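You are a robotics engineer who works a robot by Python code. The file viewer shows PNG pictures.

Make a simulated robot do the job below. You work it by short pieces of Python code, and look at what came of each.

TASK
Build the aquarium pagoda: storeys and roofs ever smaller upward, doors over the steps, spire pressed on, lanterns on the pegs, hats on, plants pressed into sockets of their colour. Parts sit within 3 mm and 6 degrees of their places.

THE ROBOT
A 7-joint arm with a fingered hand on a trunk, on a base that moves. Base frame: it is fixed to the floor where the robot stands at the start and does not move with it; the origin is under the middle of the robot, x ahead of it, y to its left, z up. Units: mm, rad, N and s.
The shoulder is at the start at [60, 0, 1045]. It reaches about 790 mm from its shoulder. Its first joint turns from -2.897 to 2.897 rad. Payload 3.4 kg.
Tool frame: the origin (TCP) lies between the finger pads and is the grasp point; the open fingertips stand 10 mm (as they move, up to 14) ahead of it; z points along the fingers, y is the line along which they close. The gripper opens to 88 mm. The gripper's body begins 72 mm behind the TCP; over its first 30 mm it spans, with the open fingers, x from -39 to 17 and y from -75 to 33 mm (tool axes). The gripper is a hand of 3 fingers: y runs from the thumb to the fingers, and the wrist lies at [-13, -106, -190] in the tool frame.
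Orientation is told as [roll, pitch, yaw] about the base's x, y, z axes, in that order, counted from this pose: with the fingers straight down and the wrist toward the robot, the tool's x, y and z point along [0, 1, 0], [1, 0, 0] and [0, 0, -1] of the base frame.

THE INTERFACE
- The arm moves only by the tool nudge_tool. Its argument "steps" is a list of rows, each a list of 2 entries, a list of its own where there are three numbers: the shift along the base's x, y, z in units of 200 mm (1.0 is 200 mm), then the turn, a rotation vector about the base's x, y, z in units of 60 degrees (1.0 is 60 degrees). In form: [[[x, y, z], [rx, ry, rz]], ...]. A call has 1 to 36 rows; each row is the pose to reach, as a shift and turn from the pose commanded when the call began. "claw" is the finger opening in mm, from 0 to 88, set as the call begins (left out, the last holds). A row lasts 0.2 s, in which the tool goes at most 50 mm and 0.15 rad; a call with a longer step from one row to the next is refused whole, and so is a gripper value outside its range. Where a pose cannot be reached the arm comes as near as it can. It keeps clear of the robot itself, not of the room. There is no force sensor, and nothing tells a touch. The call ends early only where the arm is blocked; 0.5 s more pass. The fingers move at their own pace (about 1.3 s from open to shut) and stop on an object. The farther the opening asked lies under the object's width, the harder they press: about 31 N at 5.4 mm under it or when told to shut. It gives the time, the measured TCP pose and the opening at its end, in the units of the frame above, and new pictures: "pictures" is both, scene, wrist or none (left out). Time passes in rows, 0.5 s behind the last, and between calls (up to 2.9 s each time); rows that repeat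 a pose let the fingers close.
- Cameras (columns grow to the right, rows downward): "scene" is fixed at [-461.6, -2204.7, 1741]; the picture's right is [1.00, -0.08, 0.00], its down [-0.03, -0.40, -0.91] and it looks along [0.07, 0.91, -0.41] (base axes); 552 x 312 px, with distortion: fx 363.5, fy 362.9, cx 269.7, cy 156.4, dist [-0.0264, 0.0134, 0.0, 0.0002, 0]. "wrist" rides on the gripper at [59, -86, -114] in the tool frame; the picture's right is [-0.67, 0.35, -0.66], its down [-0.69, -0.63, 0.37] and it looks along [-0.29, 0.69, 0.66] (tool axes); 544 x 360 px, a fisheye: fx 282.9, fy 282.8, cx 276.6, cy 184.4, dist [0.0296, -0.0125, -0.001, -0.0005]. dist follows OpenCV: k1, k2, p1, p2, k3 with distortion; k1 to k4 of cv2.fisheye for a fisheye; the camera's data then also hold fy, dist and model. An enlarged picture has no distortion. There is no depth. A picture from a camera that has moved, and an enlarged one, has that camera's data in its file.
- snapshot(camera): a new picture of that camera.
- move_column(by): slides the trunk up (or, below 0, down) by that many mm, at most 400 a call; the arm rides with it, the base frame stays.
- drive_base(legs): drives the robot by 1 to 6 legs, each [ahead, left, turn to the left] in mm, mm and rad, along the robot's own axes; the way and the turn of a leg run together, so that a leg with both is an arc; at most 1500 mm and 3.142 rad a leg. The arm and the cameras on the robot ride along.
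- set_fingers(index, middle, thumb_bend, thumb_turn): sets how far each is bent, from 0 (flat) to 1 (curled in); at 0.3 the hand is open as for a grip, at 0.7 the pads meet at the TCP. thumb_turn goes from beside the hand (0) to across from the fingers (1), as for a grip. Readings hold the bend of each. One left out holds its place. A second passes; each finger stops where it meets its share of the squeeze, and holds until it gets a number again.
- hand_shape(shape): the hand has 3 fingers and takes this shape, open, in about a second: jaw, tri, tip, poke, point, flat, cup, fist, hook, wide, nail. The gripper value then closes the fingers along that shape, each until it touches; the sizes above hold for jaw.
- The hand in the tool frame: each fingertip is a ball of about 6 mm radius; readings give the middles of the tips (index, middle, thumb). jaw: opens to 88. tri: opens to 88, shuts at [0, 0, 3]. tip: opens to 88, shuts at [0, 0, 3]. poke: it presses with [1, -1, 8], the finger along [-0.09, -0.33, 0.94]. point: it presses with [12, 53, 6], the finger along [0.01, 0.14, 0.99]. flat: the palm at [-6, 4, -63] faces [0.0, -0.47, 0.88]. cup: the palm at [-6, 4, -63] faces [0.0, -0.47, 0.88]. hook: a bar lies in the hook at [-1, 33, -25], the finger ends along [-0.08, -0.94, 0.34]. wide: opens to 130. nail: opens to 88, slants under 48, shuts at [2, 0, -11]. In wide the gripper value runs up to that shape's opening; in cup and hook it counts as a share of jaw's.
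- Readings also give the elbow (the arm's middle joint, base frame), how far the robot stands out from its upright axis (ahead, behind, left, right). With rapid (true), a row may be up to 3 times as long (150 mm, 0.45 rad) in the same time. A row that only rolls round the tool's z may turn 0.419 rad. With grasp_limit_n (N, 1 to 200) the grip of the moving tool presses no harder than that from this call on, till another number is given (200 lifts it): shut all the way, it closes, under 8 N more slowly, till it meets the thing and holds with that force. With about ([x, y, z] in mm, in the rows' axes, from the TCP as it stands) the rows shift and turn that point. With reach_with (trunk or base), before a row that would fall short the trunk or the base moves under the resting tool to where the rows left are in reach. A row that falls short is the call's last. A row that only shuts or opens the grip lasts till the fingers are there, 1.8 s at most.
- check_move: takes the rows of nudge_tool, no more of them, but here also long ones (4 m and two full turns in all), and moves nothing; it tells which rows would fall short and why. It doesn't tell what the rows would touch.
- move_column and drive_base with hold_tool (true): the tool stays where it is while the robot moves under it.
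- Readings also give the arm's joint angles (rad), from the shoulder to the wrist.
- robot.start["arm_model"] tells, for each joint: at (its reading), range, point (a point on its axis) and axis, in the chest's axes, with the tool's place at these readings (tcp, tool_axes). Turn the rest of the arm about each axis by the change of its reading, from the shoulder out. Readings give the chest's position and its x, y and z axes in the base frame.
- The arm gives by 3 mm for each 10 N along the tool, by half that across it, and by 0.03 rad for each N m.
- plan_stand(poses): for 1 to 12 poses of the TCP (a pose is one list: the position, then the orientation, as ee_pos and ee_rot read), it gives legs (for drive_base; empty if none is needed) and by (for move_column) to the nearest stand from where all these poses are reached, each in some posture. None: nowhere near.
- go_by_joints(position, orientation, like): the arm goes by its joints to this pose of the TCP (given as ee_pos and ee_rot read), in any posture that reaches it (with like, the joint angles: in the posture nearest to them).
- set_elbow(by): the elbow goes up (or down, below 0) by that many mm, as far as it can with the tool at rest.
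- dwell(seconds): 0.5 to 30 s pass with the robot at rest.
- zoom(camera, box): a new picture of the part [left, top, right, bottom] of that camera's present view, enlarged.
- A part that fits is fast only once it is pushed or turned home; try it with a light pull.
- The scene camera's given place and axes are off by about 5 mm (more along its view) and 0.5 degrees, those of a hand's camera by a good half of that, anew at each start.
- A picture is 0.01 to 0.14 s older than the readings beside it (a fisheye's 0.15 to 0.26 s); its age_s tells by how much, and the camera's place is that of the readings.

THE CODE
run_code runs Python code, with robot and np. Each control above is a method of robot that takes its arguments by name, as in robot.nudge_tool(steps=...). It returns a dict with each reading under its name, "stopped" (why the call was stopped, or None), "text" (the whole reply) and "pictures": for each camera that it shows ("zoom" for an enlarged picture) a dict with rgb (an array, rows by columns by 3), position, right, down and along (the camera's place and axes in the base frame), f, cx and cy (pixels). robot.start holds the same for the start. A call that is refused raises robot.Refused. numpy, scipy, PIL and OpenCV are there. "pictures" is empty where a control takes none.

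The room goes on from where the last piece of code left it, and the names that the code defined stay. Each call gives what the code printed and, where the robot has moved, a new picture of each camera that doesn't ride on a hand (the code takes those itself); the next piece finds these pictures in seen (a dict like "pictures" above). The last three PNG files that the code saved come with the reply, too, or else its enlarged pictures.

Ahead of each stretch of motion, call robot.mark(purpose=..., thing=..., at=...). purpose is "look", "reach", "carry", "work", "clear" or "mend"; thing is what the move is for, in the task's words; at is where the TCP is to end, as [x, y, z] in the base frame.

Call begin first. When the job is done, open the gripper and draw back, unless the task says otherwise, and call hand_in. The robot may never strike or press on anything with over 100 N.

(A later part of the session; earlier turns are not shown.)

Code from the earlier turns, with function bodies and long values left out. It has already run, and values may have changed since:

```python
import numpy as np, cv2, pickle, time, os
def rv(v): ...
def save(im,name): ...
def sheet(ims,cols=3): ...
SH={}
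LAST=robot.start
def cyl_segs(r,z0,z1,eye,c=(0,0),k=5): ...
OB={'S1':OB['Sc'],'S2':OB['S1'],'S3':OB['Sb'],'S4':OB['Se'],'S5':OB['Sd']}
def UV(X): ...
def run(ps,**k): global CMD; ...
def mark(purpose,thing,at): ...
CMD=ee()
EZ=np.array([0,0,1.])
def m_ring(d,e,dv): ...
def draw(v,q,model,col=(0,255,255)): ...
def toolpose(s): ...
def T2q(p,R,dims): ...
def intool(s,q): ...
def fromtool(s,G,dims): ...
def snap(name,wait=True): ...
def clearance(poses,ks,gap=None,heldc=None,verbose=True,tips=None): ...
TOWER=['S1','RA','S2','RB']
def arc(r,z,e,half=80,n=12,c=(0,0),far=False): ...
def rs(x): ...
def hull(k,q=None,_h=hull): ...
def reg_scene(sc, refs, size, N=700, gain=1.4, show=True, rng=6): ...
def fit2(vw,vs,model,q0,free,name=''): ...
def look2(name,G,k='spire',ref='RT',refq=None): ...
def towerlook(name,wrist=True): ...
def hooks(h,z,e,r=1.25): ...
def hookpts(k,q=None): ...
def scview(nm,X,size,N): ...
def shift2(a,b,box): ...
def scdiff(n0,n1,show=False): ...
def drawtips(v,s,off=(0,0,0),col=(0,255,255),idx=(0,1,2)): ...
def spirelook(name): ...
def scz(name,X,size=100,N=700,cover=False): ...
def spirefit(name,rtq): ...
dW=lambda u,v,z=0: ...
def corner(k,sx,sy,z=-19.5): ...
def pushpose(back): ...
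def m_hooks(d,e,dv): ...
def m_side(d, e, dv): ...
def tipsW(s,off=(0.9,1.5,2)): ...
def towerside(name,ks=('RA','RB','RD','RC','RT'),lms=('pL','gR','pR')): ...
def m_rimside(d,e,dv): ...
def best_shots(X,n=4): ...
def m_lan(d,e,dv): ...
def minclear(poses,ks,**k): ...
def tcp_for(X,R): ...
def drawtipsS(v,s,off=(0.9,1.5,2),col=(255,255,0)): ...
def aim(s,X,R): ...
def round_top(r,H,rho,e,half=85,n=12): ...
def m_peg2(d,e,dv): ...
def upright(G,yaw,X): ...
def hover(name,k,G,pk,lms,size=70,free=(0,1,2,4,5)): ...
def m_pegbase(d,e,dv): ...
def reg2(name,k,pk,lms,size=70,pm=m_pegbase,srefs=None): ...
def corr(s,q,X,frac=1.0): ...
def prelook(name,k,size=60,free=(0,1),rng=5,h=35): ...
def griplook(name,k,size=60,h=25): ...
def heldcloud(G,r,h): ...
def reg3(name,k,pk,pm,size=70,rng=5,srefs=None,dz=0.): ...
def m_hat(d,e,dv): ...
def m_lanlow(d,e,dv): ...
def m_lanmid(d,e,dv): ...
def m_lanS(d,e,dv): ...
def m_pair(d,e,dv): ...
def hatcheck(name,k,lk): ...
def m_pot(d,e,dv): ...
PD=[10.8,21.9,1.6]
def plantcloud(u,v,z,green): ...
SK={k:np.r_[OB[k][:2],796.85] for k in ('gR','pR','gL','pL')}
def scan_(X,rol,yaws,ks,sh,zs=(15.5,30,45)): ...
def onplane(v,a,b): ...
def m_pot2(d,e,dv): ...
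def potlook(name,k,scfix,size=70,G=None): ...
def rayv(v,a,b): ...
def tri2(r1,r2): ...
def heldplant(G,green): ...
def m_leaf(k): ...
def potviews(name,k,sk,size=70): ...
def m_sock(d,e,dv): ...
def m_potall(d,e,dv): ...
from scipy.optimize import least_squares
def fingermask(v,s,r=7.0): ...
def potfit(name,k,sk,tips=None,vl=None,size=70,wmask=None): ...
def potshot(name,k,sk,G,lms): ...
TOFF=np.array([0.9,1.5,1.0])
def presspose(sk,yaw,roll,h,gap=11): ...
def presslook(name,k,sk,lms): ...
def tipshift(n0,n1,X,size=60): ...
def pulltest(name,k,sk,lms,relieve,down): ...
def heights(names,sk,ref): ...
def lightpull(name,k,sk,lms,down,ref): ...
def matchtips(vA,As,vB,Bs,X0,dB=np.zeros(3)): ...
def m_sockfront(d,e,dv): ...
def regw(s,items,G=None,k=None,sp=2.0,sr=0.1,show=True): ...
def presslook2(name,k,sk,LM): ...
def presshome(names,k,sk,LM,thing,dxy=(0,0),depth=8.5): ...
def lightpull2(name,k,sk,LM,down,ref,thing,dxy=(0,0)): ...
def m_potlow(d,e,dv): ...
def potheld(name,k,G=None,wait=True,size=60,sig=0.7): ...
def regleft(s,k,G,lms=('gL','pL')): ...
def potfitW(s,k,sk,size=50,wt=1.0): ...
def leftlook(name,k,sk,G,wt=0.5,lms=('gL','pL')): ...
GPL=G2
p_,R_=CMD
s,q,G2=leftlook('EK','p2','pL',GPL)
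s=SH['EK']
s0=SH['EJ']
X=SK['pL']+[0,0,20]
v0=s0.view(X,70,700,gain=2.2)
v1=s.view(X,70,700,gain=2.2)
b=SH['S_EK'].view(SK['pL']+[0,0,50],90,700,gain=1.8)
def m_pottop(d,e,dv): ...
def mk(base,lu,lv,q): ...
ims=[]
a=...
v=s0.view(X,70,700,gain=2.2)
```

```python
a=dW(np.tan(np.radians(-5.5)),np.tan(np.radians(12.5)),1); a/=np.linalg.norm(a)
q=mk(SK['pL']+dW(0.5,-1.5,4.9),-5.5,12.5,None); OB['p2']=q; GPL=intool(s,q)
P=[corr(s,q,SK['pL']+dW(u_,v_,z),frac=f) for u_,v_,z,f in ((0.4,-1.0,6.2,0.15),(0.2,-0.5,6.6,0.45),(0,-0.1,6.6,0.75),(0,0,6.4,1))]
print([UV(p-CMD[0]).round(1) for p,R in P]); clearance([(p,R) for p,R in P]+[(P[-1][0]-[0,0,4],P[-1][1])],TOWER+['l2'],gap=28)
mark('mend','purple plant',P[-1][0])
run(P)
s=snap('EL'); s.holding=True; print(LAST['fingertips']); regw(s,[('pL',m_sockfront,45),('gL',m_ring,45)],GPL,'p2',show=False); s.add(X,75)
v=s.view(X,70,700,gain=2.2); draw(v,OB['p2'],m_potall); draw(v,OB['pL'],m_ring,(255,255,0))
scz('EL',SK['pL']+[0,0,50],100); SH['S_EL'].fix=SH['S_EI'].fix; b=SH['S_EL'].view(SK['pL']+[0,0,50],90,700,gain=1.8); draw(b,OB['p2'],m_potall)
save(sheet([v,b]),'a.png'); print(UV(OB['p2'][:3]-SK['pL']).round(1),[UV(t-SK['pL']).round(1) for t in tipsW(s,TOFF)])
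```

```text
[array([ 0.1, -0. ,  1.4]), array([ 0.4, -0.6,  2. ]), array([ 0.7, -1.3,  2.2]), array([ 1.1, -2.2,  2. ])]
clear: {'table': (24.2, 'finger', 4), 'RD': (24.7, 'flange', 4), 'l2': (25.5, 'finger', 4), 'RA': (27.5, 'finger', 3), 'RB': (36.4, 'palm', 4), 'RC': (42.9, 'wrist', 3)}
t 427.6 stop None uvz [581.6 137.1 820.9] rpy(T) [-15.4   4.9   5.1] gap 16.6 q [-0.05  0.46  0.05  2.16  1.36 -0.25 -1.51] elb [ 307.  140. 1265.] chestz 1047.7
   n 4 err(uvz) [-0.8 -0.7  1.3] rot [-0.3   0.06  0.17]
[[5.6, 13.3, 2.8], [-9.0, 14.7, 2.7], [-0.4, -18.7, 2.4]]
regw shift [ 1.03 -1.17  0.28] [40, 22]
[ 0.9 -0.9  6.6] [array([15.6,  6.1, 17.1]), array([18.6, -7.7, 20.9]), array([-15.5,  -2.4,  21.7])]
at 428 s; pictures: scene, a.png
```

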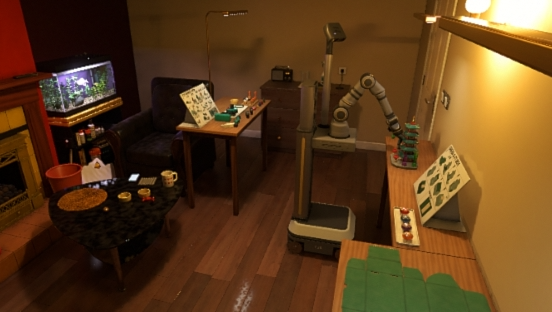

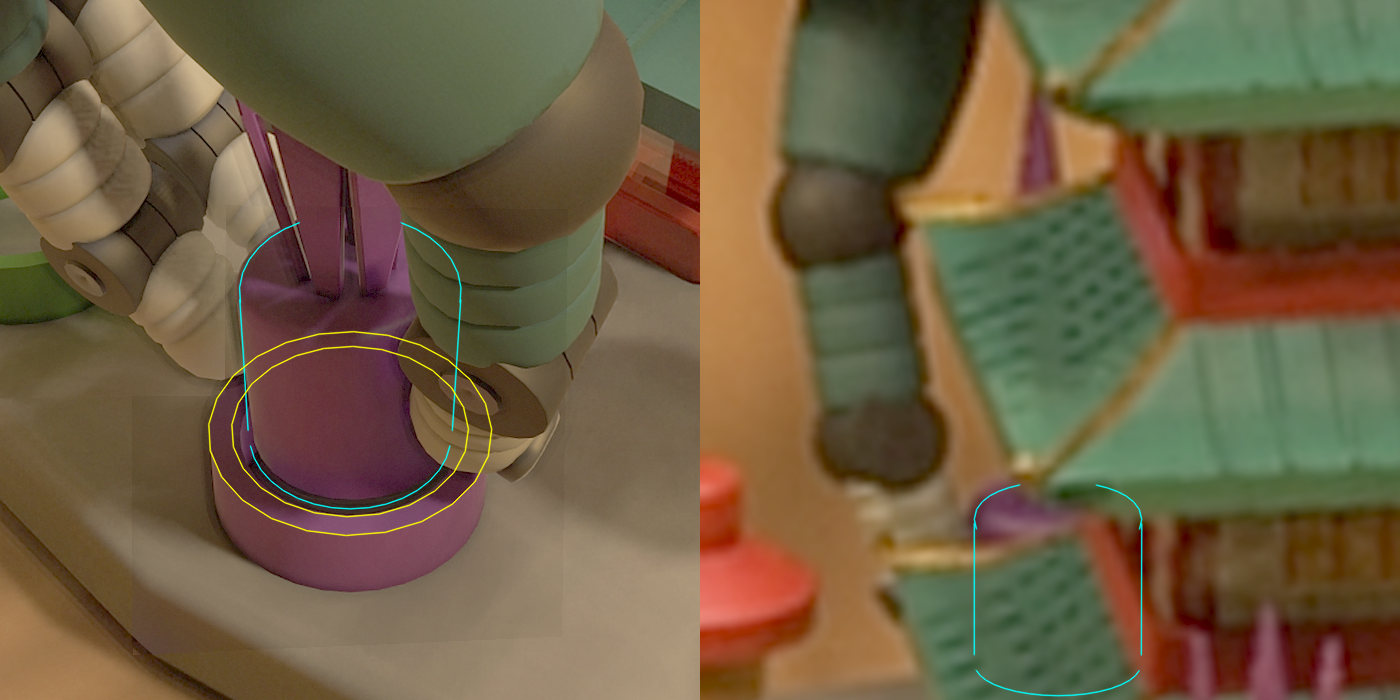

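```python
ims=[]
for wt in (0,0.7,2):
    OB['p2']=fromtool(s,GPL,PD); OB['p2'][2]+=1.2
    q,G2,v=potfitW(s,'p2','pL',size=44,wt=wt); b=SH['S_EL'].view(SK['pL']+[0,0,28],40,700,gain=1.8); draw(b,q,m_potall); drawtipsS(b,s,TOFF); ims+=[v,b]; globals()['qw%d'%(wt*10)]=q
save(sheet(ims[:4],cols=2),'a.png')
```

```text
from seat [-0.24 -0.42  9.01] lean [ 2.  -0.4] tips r [16.9 19.8 15.8] h [8.6, 12.5, 12.2] inl 18 / 20 med 0.36 tool-cmd [ 1.7 -1.8  1. ]
from seat [ 0.06 -0.75  8.34] lean [ 2.9 -0.8] tips r [16.6 19.1 16.3] h [9.5, 13.5, 12.6] inl 17 / 20 med 0.31 tool-cmd [ 1.7 -1.8  1. ]
from seat [ 1.64 -1.96  6.82] lean [0.2 2. ] tips r [15.9 18.  17.2] h [10.6, 13.9, 14.8] inl 18 / 22 med 0.48 tool-cmd [ 1.7 -1.8  1. ]
at 428 s; pictures: a.png
```

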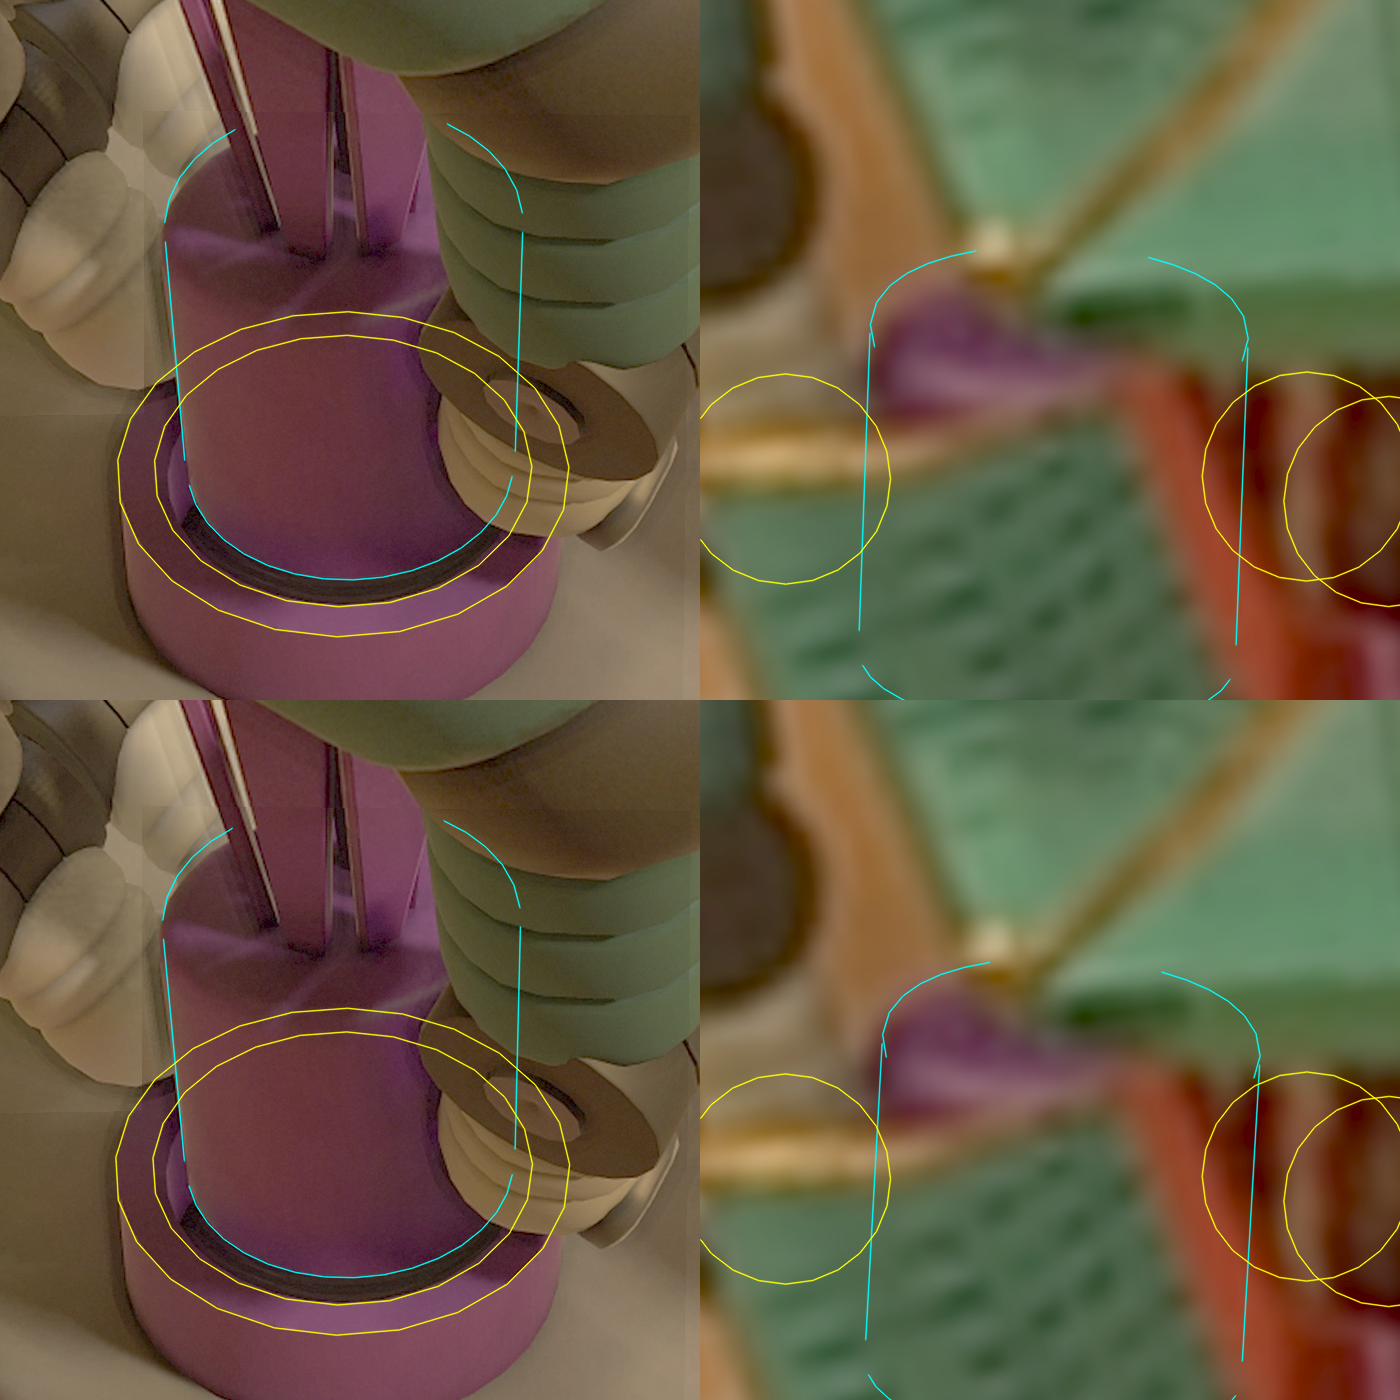

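```python
q=qw7.copy(); q[:3]=SK['pL']+dW(0.1,-1.2,8.2); q[4:6]*=0.5; GPL=intool(s,q); p_,R_=CMD
run([(p_+dW(-0.3,1.3,0),R_),(p_+dW(-0.3,1.4,-1.3),R_),(p_+dW(-0.3,1.3,-2.6),R_)])
def leftview(name,k,sk,G,LM,size=50):
    s=snap(name); s.holding=True; print(LAST['finger_gap'],LAST['fingertips']); regw(s,LM,G,k,show=False); X=SK[sk]+[0,0,16]; s.add(X,size*1.15)
    v=s.view(X,size,700,gain=2.2); draw(v,OB[k],m_potall)
    scz(name,SK[sk]+[0,0,50],100); SH['S_'+name].fix=SH['S_EI'].fix; b=SH['S_'+name].view(SK[sk]+[0,0,50],90,700,gain=1.8); draw(b,OB[k],m_potall)
    save(sheet([v,b]),'a.png'); print(UV(OB[k][:3]-SK[sk]).round(1),[UV(t-SK[sk]).round(1) for t in tipsW(s,TOFF)],'give',UV(np.array(LAST['ee_pos'])-CMD[0]).round(1)); return s
LML=[('pL',m_sockfront,45),('gL',m_ring,45)]
s=leftview('EM','p2','pL',GPL,LML)
```

```text
t 428.9 stop None uvz [583.  136.8 819. ] rpy(T) [-15.2   4.8   5.1] gap 16.7 q [-0.05  0.47  0.06  2.16  1.34 -0.25 -1.48] elb [ 305.  139. 1266.] chestz 1047.7
   n 3 err(uvz) [ 0.9 -2.4  2. ] rot [-0.17 -0.04  0.22]
16.7 [[5.6, 13.3, 2.8], [-9.0, 14.7, 2.7], [-0.4, -18.7, 2.4]]
regw shift [ 0.33 -1.44  0.69] [35, 19]
[-0.8  0.   6.1] [array([14.6,  7.4, 15. ]), array([17.6, -6.5, 18.7]), array([-16.4,  -1.2,  19.6])] give [ 0.9 -2.4  2. ]
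at 429 s; pictures: scene, a.png
```

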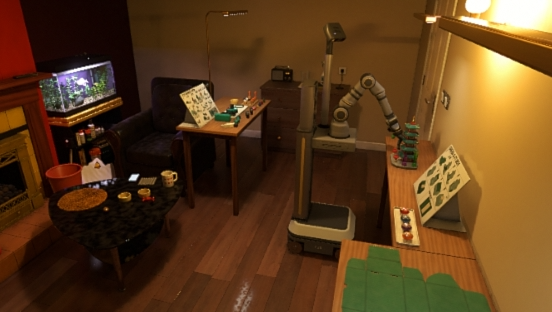

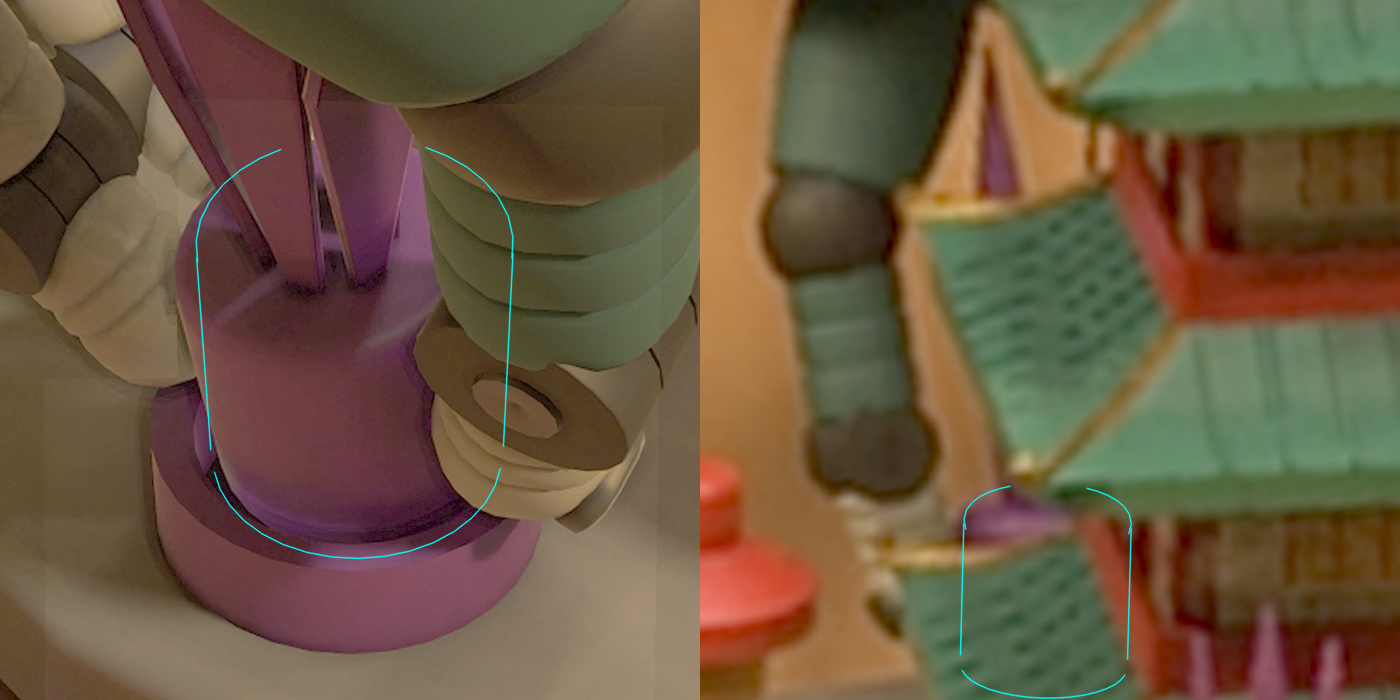

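```python
import inspect
s=snap('EN',wait=False); s.holding=True
print(LAST['ee_pos'],LAST['ee_rot'],LAST['finger_gap'],LAST['fingertips'])
print('CMD',UV(CMD[0]).round(1), 'tool',UV(toolpose(s)[0]).round(1), 'TOFF',TOFF)
s.fix=SH['EM'].fix
X=SK['pL']+[0,0,14]
s.add(X,70)
v=s.view(X,60,700,gain=2.2)
v2=s.view(X,60,700,gain=2.2); draw(v2,OB['pL'],m_ring,(255,255,0)); draw(v2,OB['p2'],m_potall); drawtips(v2,s,TOFF,(255,0,255))
scz('EN',SK['pL']+[0,0,45],120); sc=SH['S_EN']; sc.fix=SH['S_EI'].fix
v3=sc.view(SK['pL']+[0,0,45],110,700,gain=1.8)
v4=sc.view(SK['pL']+[0,0,45],110,700,gain=1.8); draw(v4,OB['p2'],m_potall); draw(v4,OB['pL'],m_ring,(255,255,0))
save(sheet([v,v2],2),'a.png'); save(sheet([v3,v4],2),'b.png')
from PIL import Image
r=robot.snapshot(camera='wrist'); Image.fromarray(r['pictures']['wrist']['rgb']).resize((1088,720),Image.LANCZOS).save('c.png')
print(UV(OB['p2'][:3]-SK['pL']),OB['p2'][3:])
print([UV(t-SK['pL']).round(1) for t in tipsW(s,TOFF)])
print('cam',UV(s.pose()[0]-SK['pL']).round(1))
```

```text
[595.2, -65.7, 819.0] [-0.266, 0.084, -0.251] 16.7 [[5.6, 13.3, 2.8], [-9.0, 14.7, 2.7], [-0.4, -18.7, 2.4]]
CMD [582.1 139.1 817. ] tool [582.5 137.9 817.9] TOFF [0.9 1.5 1. ]
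[-0.81  0.04  6.06] [-0.02  0.89  1.15 10.8  21.9   1.6 ]
[array([14.6,  7.4, 15. ]), array([17.6, -6.5, 18.7]), array([-16.4,  -1.2,  19.6])]
cam [-83.7  79.4 123.7]
at 429 s; pictures: a.png, b.png, c.png
```

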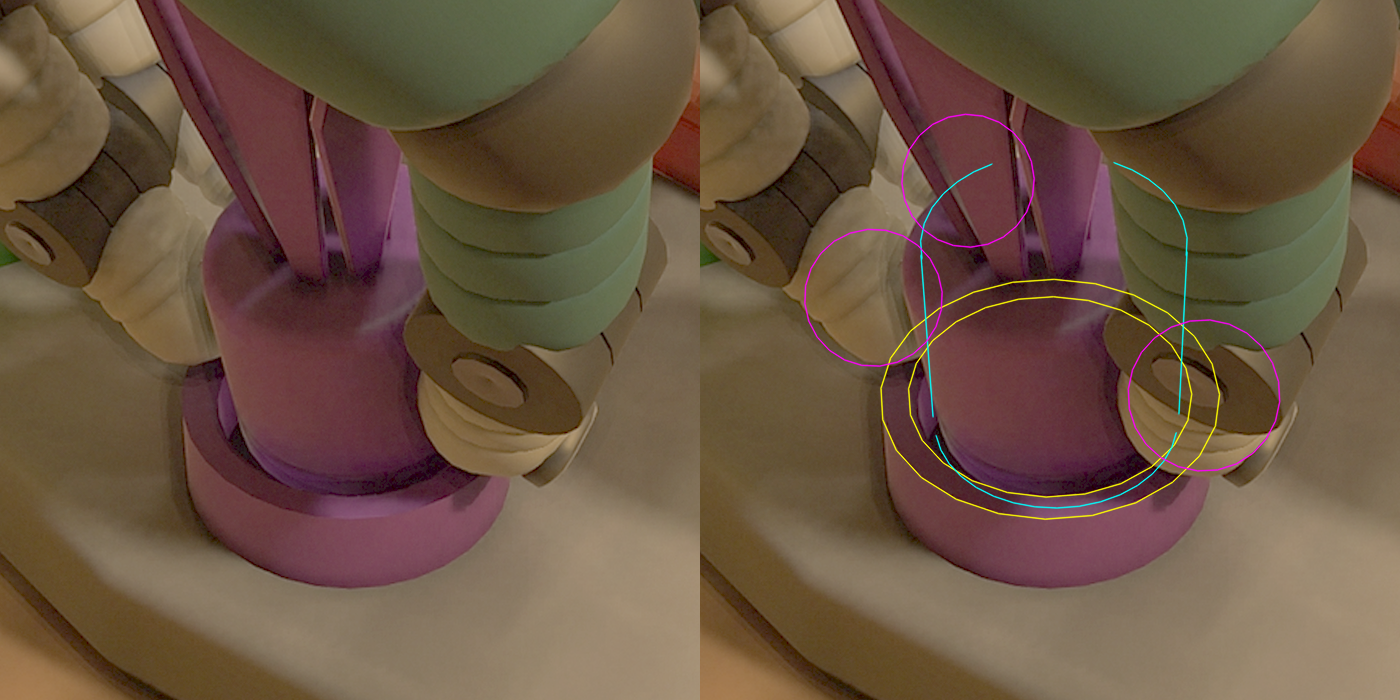

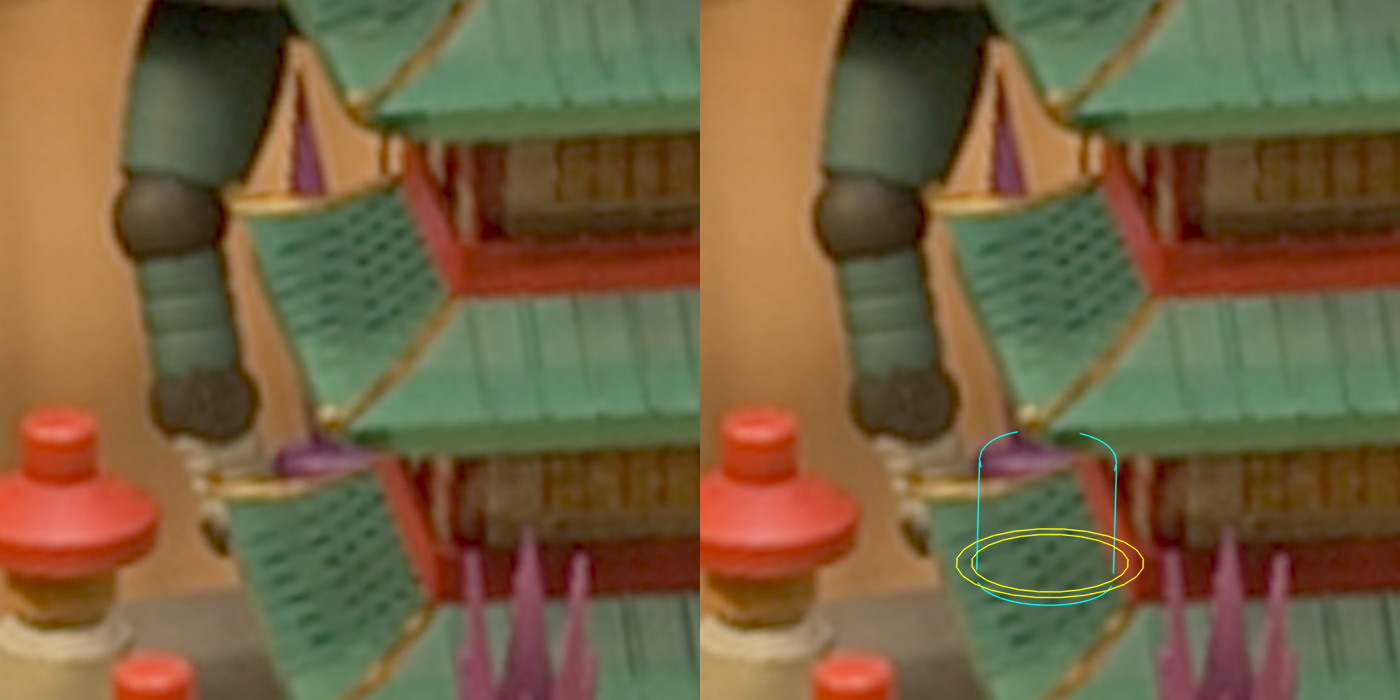

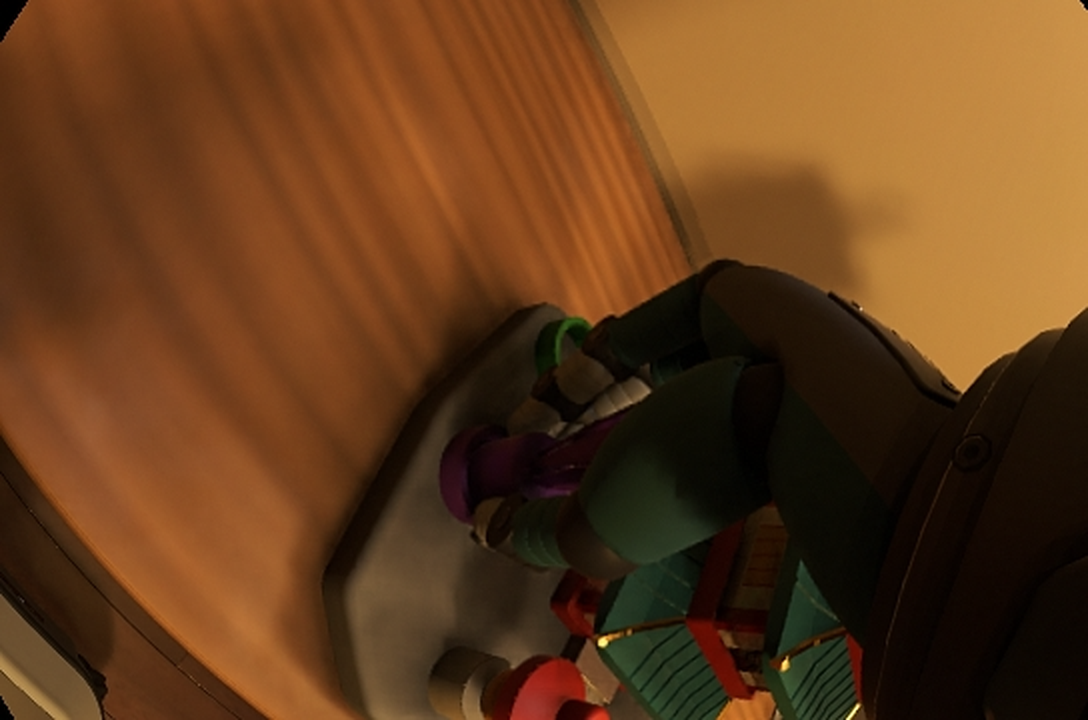

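```python
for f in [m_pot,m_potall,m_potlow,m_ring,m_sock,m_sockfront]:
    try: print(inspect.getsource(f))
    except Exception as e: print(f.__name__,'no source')
print(OB['pL'])
s=SH['EN']; X=SK['pL']+[0,0,14]
s.add(X,42)
v=s.view(X,40,1200,gain=3.0)
save(v.im if hasattr(v,'im') else v,'a.png')
print(type(v),[a for a in dir(v) if not a.startswith('_')])
```

```text
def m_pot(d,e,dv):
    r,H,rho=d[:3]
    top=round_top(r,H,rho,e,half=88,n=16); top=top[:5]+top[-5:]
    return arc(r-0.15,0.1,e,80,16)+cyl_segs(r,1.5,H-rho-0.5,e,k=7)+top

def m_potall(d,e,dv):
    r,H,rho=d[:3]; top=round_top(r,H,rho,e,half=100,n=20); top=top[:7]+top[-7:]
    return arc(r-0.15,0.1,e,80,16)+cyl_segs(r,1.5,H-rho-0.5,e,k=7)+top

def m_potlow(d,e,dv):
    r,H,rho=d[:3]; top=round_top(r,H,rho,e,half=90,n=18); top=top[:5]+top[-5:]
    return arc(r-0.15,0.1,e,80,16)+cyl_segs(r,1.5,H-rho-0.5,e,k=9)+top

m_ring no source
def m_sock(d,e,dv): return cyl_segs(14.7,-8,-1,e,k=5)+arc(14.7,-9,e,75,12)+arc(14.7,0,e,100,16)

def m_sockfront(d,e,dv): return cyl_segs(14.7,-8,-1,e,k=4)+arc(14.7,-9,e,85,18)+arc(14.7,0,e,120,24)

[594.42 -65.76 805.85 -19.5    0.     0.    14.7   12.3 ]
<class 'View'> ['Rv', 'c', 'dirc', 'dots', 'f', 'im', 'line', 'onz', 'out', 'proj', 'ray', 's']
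at 429 s; pictures: a.png
```

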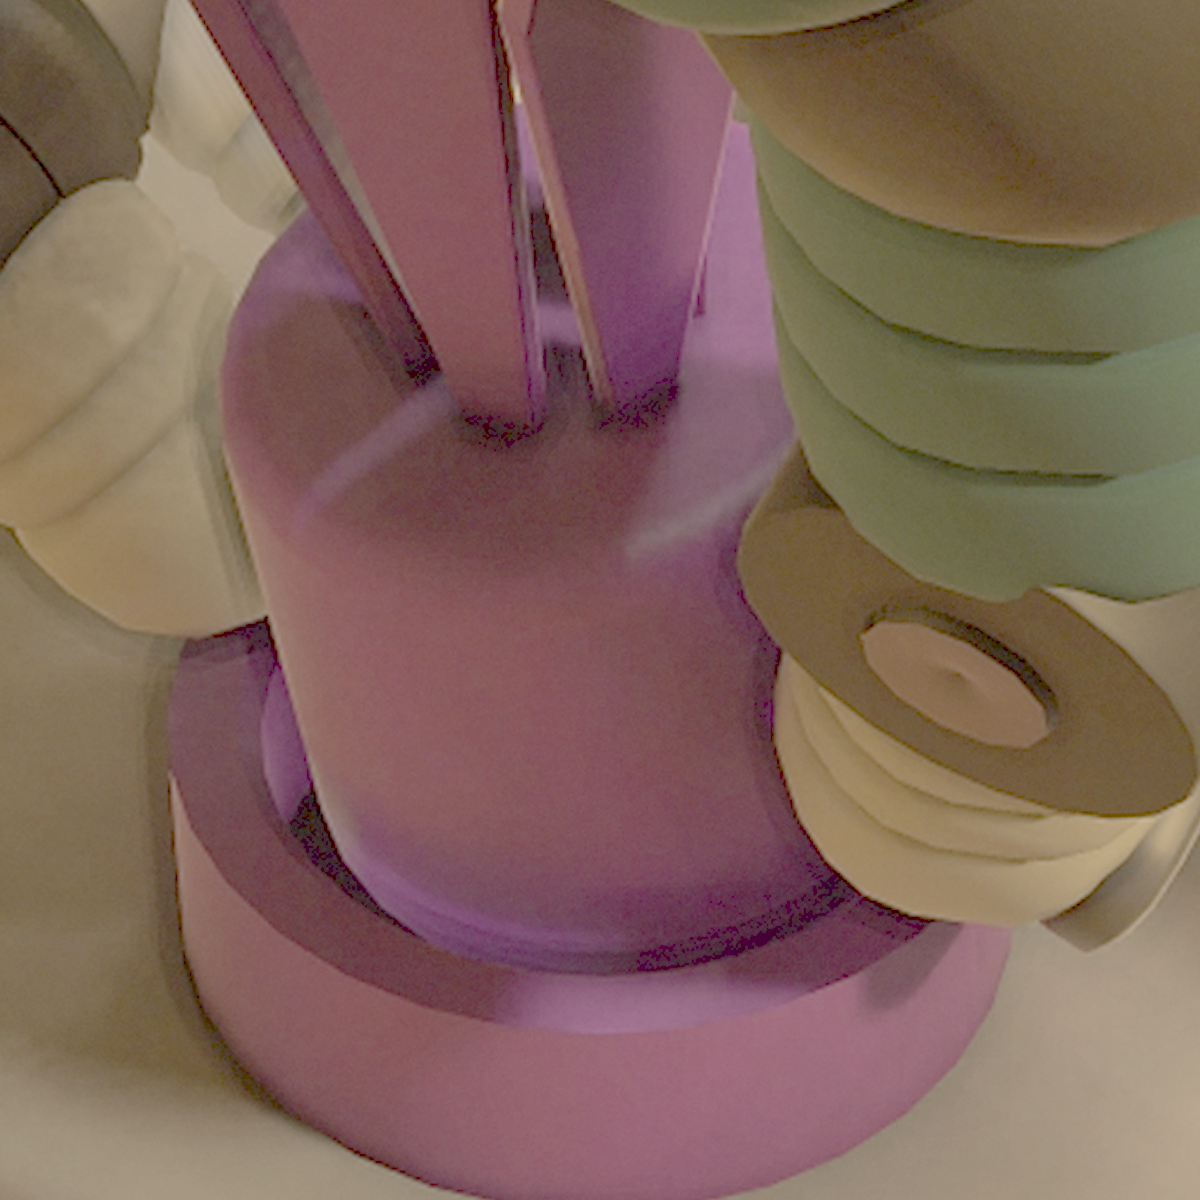

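```python
s=SH['EN']; X=SK['pL']+[0,0,14]; v=s.view(X,40,1200,gain=3.0)
e0=s.pose()[0]
def rays(P): 
    out=[]
    for p in P:
        r=v.ray(*p) if len(inspect.signature(v.ray).parameters)==2 else v.ray(p)
        r=np.ravel(r[1] if isinstance(r,tuple) else r); out.append(r/np.linalg.norm(r))
    return np.array(out)
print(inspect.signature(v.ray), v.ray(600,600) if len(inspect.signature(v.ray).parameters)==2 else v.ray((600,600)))
ringO=[(172,775),(200,850),(260,920),(350,975),(500,1023),(620,1033),(750,1012),(850,975),(920,930),(168,710),(178,655)]
ringI=[(262,740),(272,795),(300,845),(350,892),(430,945),(500,967),(600,975),(700,965),(800,930),(855,897),(268,690)]
ringB=[(215,1030),(280,1105),(400,1165),(800,1170),(900,1115),(985,1015)]
def circ_res(e,D,c,a,r):
    t=((c-e)@a)/(D@a); P=e+D*t[:,None]; return np.linalg.norm(P-c,axis=1)-r
DO,DI,DB=rays(ringO),rays(ringI),rays(ringB)
C=SK['pL']
def rr(x): 
    e=e0+x; return np.r_[circ_res(e,DO,C+[0,0,9],EZ,14.7),circ_res(e,DI,C+[0,0,9],EZ,12.3),circ_res(e,DB,C,EZ,14.7),x/6*0.15]
o=least_squares(rr,np.zeros(3)); print(UV(o.x).round(2),rr(o.x).round(2)); e1=e0+o.x
```

```text
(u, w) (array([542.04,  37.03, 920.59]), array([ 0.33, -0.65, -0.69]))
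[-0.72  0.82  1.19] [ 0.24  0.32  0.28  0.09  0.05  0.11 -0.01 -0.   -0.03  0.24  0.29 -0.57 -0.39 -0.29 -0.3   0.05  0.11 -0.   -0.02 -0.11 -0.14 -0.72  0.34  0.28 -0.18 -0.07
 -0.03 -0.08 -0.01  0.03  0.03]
at 429 s; pictures: none, as the robot has not moved
```

```python
def rr(x): 
    e=e0+x[:3]; return np.r_[circ_res(e,DO,C+[0,0,x[5]],EZ,x[3]),circ_res(e,DI,C+[0,0,x[5]],EZ,x[4]),circ_res(e,DB,C,EZ,x[3]),x[:3]/6*0.3]
o=least_squares(rr,np.r_[0,0,0,14.7,12.3,9]); print(UV(o.x[:3]).round(2),o.x[3:].round(2),rr(o.x).round(2))
e1=e0+o.x[:3]
side=[(225,440),(245,520),(270,620),(290,700),(312,785),(335,845)]
topP=[(220,380),(232,315),(262,260),(305,205),(520,102),(735,120)]
botP=[(350,870),(385,910),(425,942)]
DS,DT,DBo=rays(side),rays(topP),rays(botP)
th=np.linspace(0,2*np.pi,720,endpoint=False)
def frame(a):
    b=np.cross(a,[1,0,0]); b/=np.linalg.norm(b); return b,np.cross(a,b)
def dist_circle_ray(e,D,c,a,r):
    b1,b2=frame(a); P=c+r*(np.cos(th)[:,None]*b1+np.sin(th)[:,None]*b2)-e
    out=[]
    for d in D:
        n=np.linalg.norm(P-np.outer(P@d,d),axis=1).min()
        t=((c-e)@a)/(d@a); inside=np.linalg.norm(e+d*t-c)<r
        out.append(-n if inside else n)
    return np.array(out)
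def potres(x,e,rb=0.0):
    c=C+dW(*x[:3]); a=dW(np.radians(x[3]),np.radians(x[4]),1.); a/=np.linalg.norm(a)
    rs=[abs((c-e)@np.cross(a,d))/np.linalg.norm(np.cross(a,d))-10.8 for d in DS]
    rt=dist_circle_ray(e,DT,c+a*(21.9-1.6),a,10.8-1.6)-1.6
    rb_=dist_circle_ray(e,DBo,c+a*rb,a,10.8-rb)-rb
    return np.r_[rs,rt,rb_],c,a
for rb in (0.0,0.8,1.6):
  for z in (5,6,7,8,9,10):
    f=lambda y: potres(np.r_[y[:2],z,y[2:]],e1,rb)[0]
    o2=least_squares(f,[0,-1,0,8],diff_step=1e-3,x_scale=[1,1,3,3]); x=np.r_[o2.x[:2],z,o2.x[2:]]; r,c,a=potres(x,e1,rb)
    b1,b2=frame(a); P=c+10.8*(np.cos(th)[:,None]*b1+np.sin(th)[:,None]*b2)-C; rad=np.hypot(P[:,0],P[:,1])
    pen=np.minimum(rad-11.35,9-P[:,2]).max()
    T=[t+(e1-e0) for t in tipsW(s,TOFF)]
    print(rb,x.round(1),'rms %.2f'%np.sqrt((r**2).mean()),'pen %.2f'%pen,'tips r',[round(float(np.linalg.norm(np.cross(t-c,a))),1) for t in T],'h',[round(float((t-c)@a),1) for t in T])
```

```text
[ 1.06 -1.   -1.53] [14.39 11.65  8.55] [ 0.12  0.13  0.06 -0.15 -0.2  -0.12 -0.19 -0.14 -0.12  0.16  0.27 -0.28 -0.16 -0.1  -0.13  0.19  0.24  0.15  0.17  0.13  0.15 -0.37  0.24  0.2  -0.24 -0.04
  0.03  0.    0.03 -0.06 -0.08]
0.0 [ 1.8 -2.8  5.  -5.6 12.7] rms 0.07 pen 2.14 tips r [16.4, 19.3, 16.1] h [8.9, 9.2, 14.4]
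0.0 [ 1.1 -2.2  6.  -6.4 13.4] rms 0.08 pen 1.10 tips r [16.9, 20.1, 15.3] h [7.6, 7.7, 13.4]
0.0 [ 0.4 -1.6  7.  -7.4 14.1] rms 0.10 pen 0.55 tips r [17.4, 20.9, 14.7] h [6.2, 6.2, 12.5]
0.0 [-0.2 -1.1  8.  -8.8 15. ] rms 0.12 pen 0.32 tips r [17.8, 21.5, 14.1] h [4.8, 4.4, 11.6]
0.0 [ -0.8  -0.5   9.  -10.   15.7] rms 0.15 pen 0.42 tips r [18.2, 22.1, 13.6] h [3.3, 2.8, 10.6]
0.0 [ -1.4   0.   10.  -11.2  16.5] rms 0.17 pen 0.74 tips r [18.5, 22.6, 13.1] h [1.9, 1.1, 9.6]
0.8 [ 1.2 -2.4  5.  -3.5 11.4] rms 0.06 pen 1.92 tips r [16.6, 19.5, 16.0] h [9.2, 9.9, 13.8]
0.8 [ 0.6 -1.9  6.  -4.8 12.3] rms 0.07 pen 0.98 tips r [17.1, 20.4, 15.2] h [7.8, 8.3, 13.0]
0.8 [-0.  -1.3  7.  -6.  13.2] rms 0.09 pen 0.52 tips r [17.6, 21.2, 14.6] h [6.4, 6.6, 12.1]
0.8 [-0.7 -0.8  8.  -7.3 14. ] rms 0.11 pen 0.46 tips r [18.0, 21.9, 14.0] h [5.0, 4.9, 11.1]
0.8 [-1.3 -0.3  9.  -8.4 14.8] rms 0.14 pen 0.75 tips r [18.5, 22.6, 13.4] h [3.6, 3.3, 10.2]
0.8 [-1.9  0.3 10.  -9.6 15.6] rms 0.17 pen 1.19 tips r [18.9, 23.1, 12.9] h [2.1, 1.6, 9.2]
1.6 [ 0.6 -2.   5.  -1.3 10. ] rms 0.05 pen 1.43 tips r [16.7, 19.8, 15.9] h [9.5, 10.7, 13.2]
1.6 [ 0.  -1.5  6.  -2.7 11. ] rms 0.06 pen 0.78 tips r [17.3, 20.7, 15.1] h [8.1, 9.0, 12.4]
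1.6 [-0.6 -1.   7.  -4.1 11.9] rms 0.08 pen 0.54 tips r [17.8, 21.6, 14.4] h [6.7, 7.3, 11.6]
1.6 [-1.2 -0.5  8.  -5.4 12.8] rms 0.10 pen 0.77 tips r [18.3, 22.4, 13.8] h [5.3, 5.6, 10.7]
1.6 [-1.9  0.1  9.  -6.6 13.7] rms 0.13 pen 1.24 tips r [18.8, 23.1, 13.2] h [3.8, 3.9, 9.7]
1.6 [-2.5  0.6 10.  -7.9 14.5] rms 0.16 pen 1.58 tips r [19.2, 23.7, 12.8] h [2.4, 2.2, 8.8]
at 429 s; pictures: none, as the robot has not moved
```

```python
tgt=CMD[0]+dW(-0.75,2.0,0.3)
mark('mend','purple plant',tgt)
p=(tgt,CMD[1]); h=((CMD[0]+tgt)/2+[0,0,0.3],CMD[1])
run([h,p])
s=snap('EO'); s.holding=True; print(LAST['ee_pos'],LAST['finger_gap'],LAST['fingertips'])
s0=SH['EN']
s.fix=(s.p0+(s0.pose()[0]-s0.p0), s0.pose()[1]@s0.R0.T@s.R0)
print('moved',UV(toolpose(s)[0]-toolpose(s0)[0]).round(2),UV(s.p0-s0.p0).round(2))
X=SK['pL']+[0,0,14]; s.add(X,44)
v=s.view(X,40,1200,gain=3.0); save(v.im,'a.png')
```

```text
t 430.0 stop None uvz [581.5 139.4 817.6] rpy(T) [-15.2   4.8   5. ] gap 16.6 q [-0.05  0.47  0.06  2.16  1.33 -0.26 -1.47] elb [ 310.  140. 1266.] chestz 1047.7
   n 2 err(uvz) [ 0.1 -1.7  0.3] rot [-0.17 -0.04  0.1 ]
[594.7, -62.5, 817.3] 16.6 [[5.0, 13.8, 3.3], [-9.0, 14.7, 2.7], [-0.4, -18.7, 2.4]]
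moved [ 0.12 -0.16 -1.33] [ 0.13 -0.06 -1.4 ]
at 430 s; pictures: scene, a.png
```

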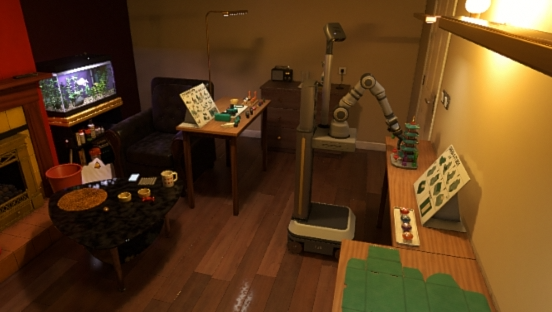

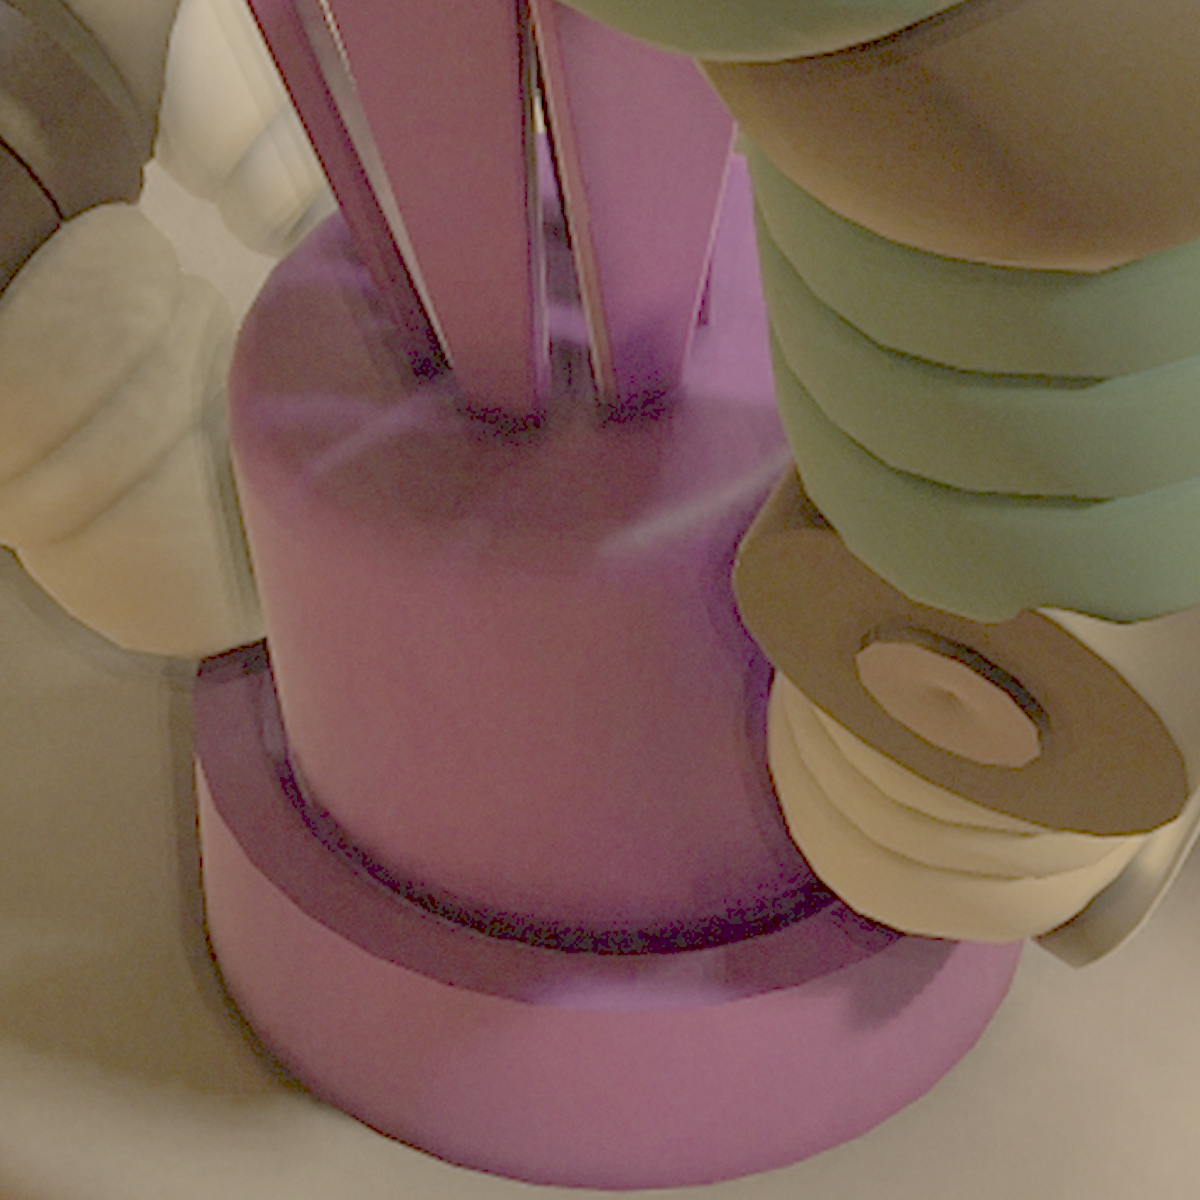

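```python
s=SH['EO']; v=s.view(X,40,1200,gain=3.0); e0=s.pose()[0]
DO=rays([(194,750),(215,815),(280,900),(370,955),(540,1001),(640,1008),(730,1001),(830,972),(910,935),(193,700)])
DI=rays([(330,850),(400,900),(500,940),(620,953),(720,942),(820,907)])
DB=rays([(215,970),(290,1085),(400,1148),(620,1190),(800,1158),(920,1092),(1005,990)])
def rr(x): 
    e=e0+x; return np.r_[circ_res(e,DO,C+[0,0,9],EZ,14.7),circ_res(e,DI,C+[0,0,9],EZ,12.3),circ_res(e,DB,C,EZ,14.7),x/6*0.15]
o=least_squares(rr,np.zeros(3)); print(UV(o.x).round(2),rr(o.x).round(2)); e1=e0+o.x
DS=rays([(232,430),(245,520),(262,610),(275,690),(288,755)]); DT=rays([(228,380),(240,320),(275,260),(330,215),(540,133),(738,152)]); DBo=np.zeros((0,3))
for z in (3,4,5,6,7,8):
  for lean in (4,8):
    f=lambda y: np.r_[potres(np.r_[y[:2],z,y[2:]],e1,0.8)[0],0.1*((y[3]-y[2])/np.sqrt(2)-lean)]
    o2=least_squares(f,[0,-1,0,8],diff_step=1e-3,x_scale=[1,1,3,3]); x=np.r_[o2.x[:2],z,o2.x[2:]]; r,c,a=potres(x,e1,0.8)
    b1,b2=frame(a); P=np.concatenate([c+a*h+10.8*(np.cos(th)[:,None]*b1+np.sin(th)[:,None]*b2)-C for h in np.arange(0,9,0.5)]); rad=np.hypot(P[:,0],P[:,1])
    pen=np.minimum(rad-11.35,8.3-P[:,2]).max()
    T=[t+(e1-e0) for t in tipsW(s,TOFF)]
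    print(x.round(1),'rms %.2f'%np.sqrt((r**2).mean()),'pen %.2f'%pen,'tips r',[round(float(np.linalg.norm(np.cross(t-c,a))),1) for t in T],'h',[round(float((t-c)@a),1) for t in T])
print([UV(t-C).round(1) for t in T])
scz('EO',SK['pL']+[0,0,45],120); sc=SH['S_EO']; sc.fix=SH['S_EI'].fix
save(sheet([SH['S_EN'].view(SK['pL']+[0,0,45],110,700,gain=1.8),sc.view(SK['pL']+[0,0,45],110,700,gain=1.8)],2),'b.png')
```

```text
[-0.37  1.16  0.18] [-0.1  -0.    0.14  0.02 -0.14 -0.04  0.08  0.07  0.19 -0.22 -0.1  -0.1  -0.   -0.04 -0.06 -0.12  0.07  0.3   0.08 -0.02 -0.05 -0.07 -0.06  0.    0.03  0.  ]
[ 1.4 -0.7  3.   0.1  5.3] rms 0.08 pen 0.97 tips r [15.4, 17.1, 18.1] h [11.3, 14.1, 15.4]
[ 2.1 -1.2  3.  -2.8  7.4] rms 0.10 pen 1.75 tips r [15.4, 17.1, 18.0] h [10.9, 13.2, 16.3]
[0.3 0.1 4.  0.2 5.3] rms 0.07 pen 0.08 tips r [16.0, 18.3, 17.1] h [10.2, 13.1, 14.3]
[ 1.  -0.4  4.  -2.7  7.4] rms 0.09 pen 0.50 tips r [15.9, 18.3, 17.1] h [9.8, 12.1, 15.1]
[-0.7  0.9  5.   0.3  5.2] rms 0.06 pen 0.78 tips r [16.7, 19.5, 16.2] h [9.2, 12.1, 13.2]
[-0.   0.4  5.  -2.6  7.4] rms 0.09 pen 0.31 tips r [16.5, 19.4, 16.2] h [8.7, 10.9, 13.9]
[-1.7  1.7  6.   0.4  5.2] rms 0.06 pen 1.92 tips r [17.4, 20.7, 15.3] h [8.2, 11.0, 12.1]
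[-1.   1.2  6.  -2.5  7.3] rms 0.10 pen 1.25 tips r [17.2, 20.6, 15.4] h [7.6, 9.9, 12.8]
[-2.8  2.5  7.   0.6  5.1] rms 0.08 pen 2.25 tips r [18.2, 22.0, 14.5] h [7.1, 10.0, 11.0]
[-2.1  2.   7.  -2.3  7.2] rms 0.11 pen 2.29 tips r [18.0, 21.7, 14.6] h [6.5, 8.8, 11.6]
[-3.8  3.3  8.   0.7  5. ] rms 0.09 pen 1.25 tips r [19.1, 23.2, 13.7] h [6.1, 9.1, 9.9]
[-3.1  2.8  8.  -2.2  7.2] rms 0.13 pen 1.70 tips r [18.8, 22.9, 13.8] h [5.4, 7.7, 10.5]
[array([14.9,  7.7, 13.5]), array([17.4, -5.5, 17.6]), array([-16.7,  -0.2,  18.4])]
at 430 s; pictures: b.png
```

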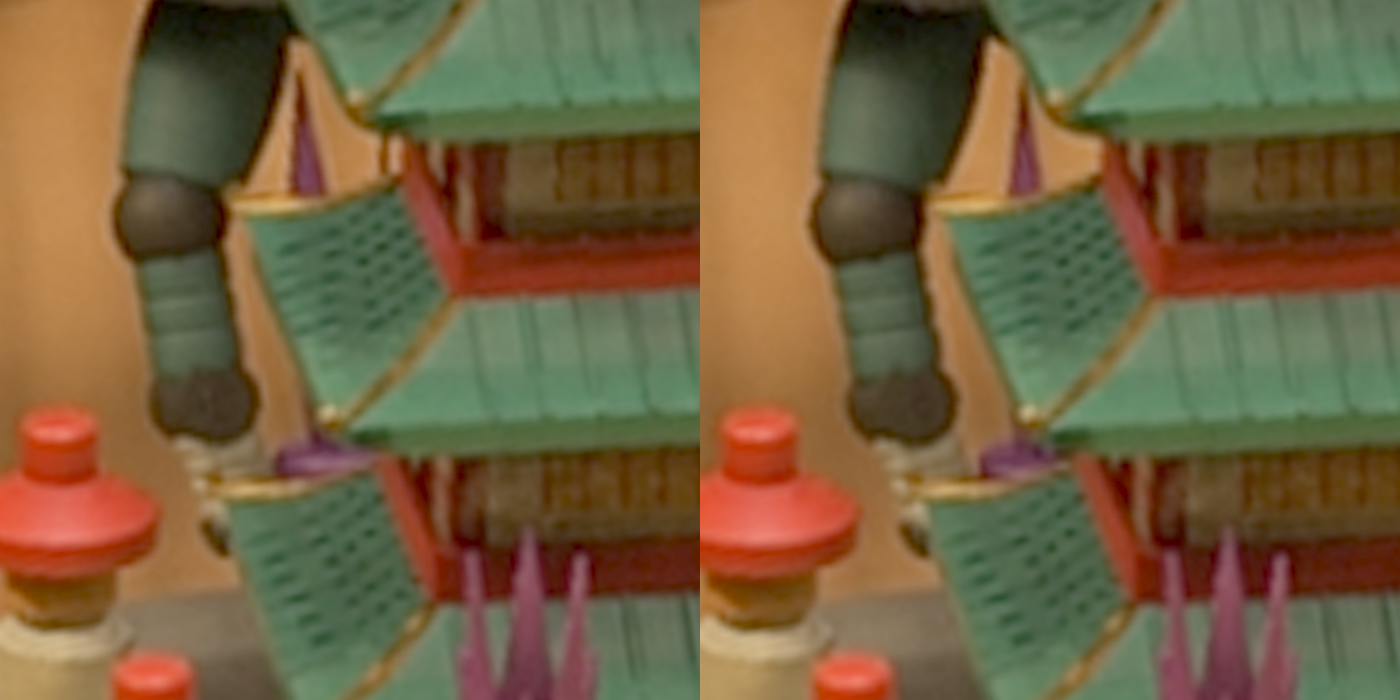

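```python
mark('mend','purple plant',CMD[0]+[0,0,1.5])
p_,R_=CMD
run([(p_,R_),(p_+dW(0,-0.5,0.7),R_),(p_+dW(0,-1,1.5),R_)],claw=28.0)
s=snap('EP'); s.holding=True; print(LAST['finger_gap'],LAST['fingertips'])
regw(s,LML,show=False)
OB['p2'][:3]=SK['pL']+[0,0,1.2]; OB['p2'][4:6]=0
X=SK['pL']+[0,0,14]; s.add(X,60)
v=s.view(X,55,700,gain=2.6); draw(v,OB['p2'],m_potall); draw(v,OB['pL'],m_sockfront,(255,255,0)); drawtips(v,s,TOFF,(255,0,255))
scz('EP',SK['pL']+[0,0,45],120); sc=SH['S_EP']; sc.fix=SH['S_EI'].fix
v3=sc.view(SK['pL']+[0,0,45],110,700,gain=1.8); draw(v3,OB['p2'],m_potall)
save(sheet([v,v3],2),'a.png')
print([UV(t-SK['pL']).round(1) for t in tipsW(s,TOFF)],'cmd-tool',UV(CMD[0]-toolpose(s)[0]).round(1))
```

```text
t 432.3 stop None uvz [583.5 140.  819.4] rpy(T) [-15.2   4.8   5.1] gap 26.7 q [-0.06  0.46  0.05  2.16  1.35 -0.25 -1.49] elb [ 305.  140. 1266.] chestz 1047.7
   n 3 err(uvz) [ 2.2 -0.1  0.6] rot [-0.17 -0.04  0.22]
26.7 [[4.9, 20.3, 3.3], [-8.9, 20.6, 4.1], [0.2, -21.2, 2.9]]
regw shift [-0.01  1.62 -0.75] [37, 21]
[array([21.8,  8.8, 15.4]), array([23.6, -4.7, 18.3]), array([-18.8,   0.8,  20.7])] cmd-tool [-2.   1.2 -1.1]
at 433 s; pictures: scene, a.png
```

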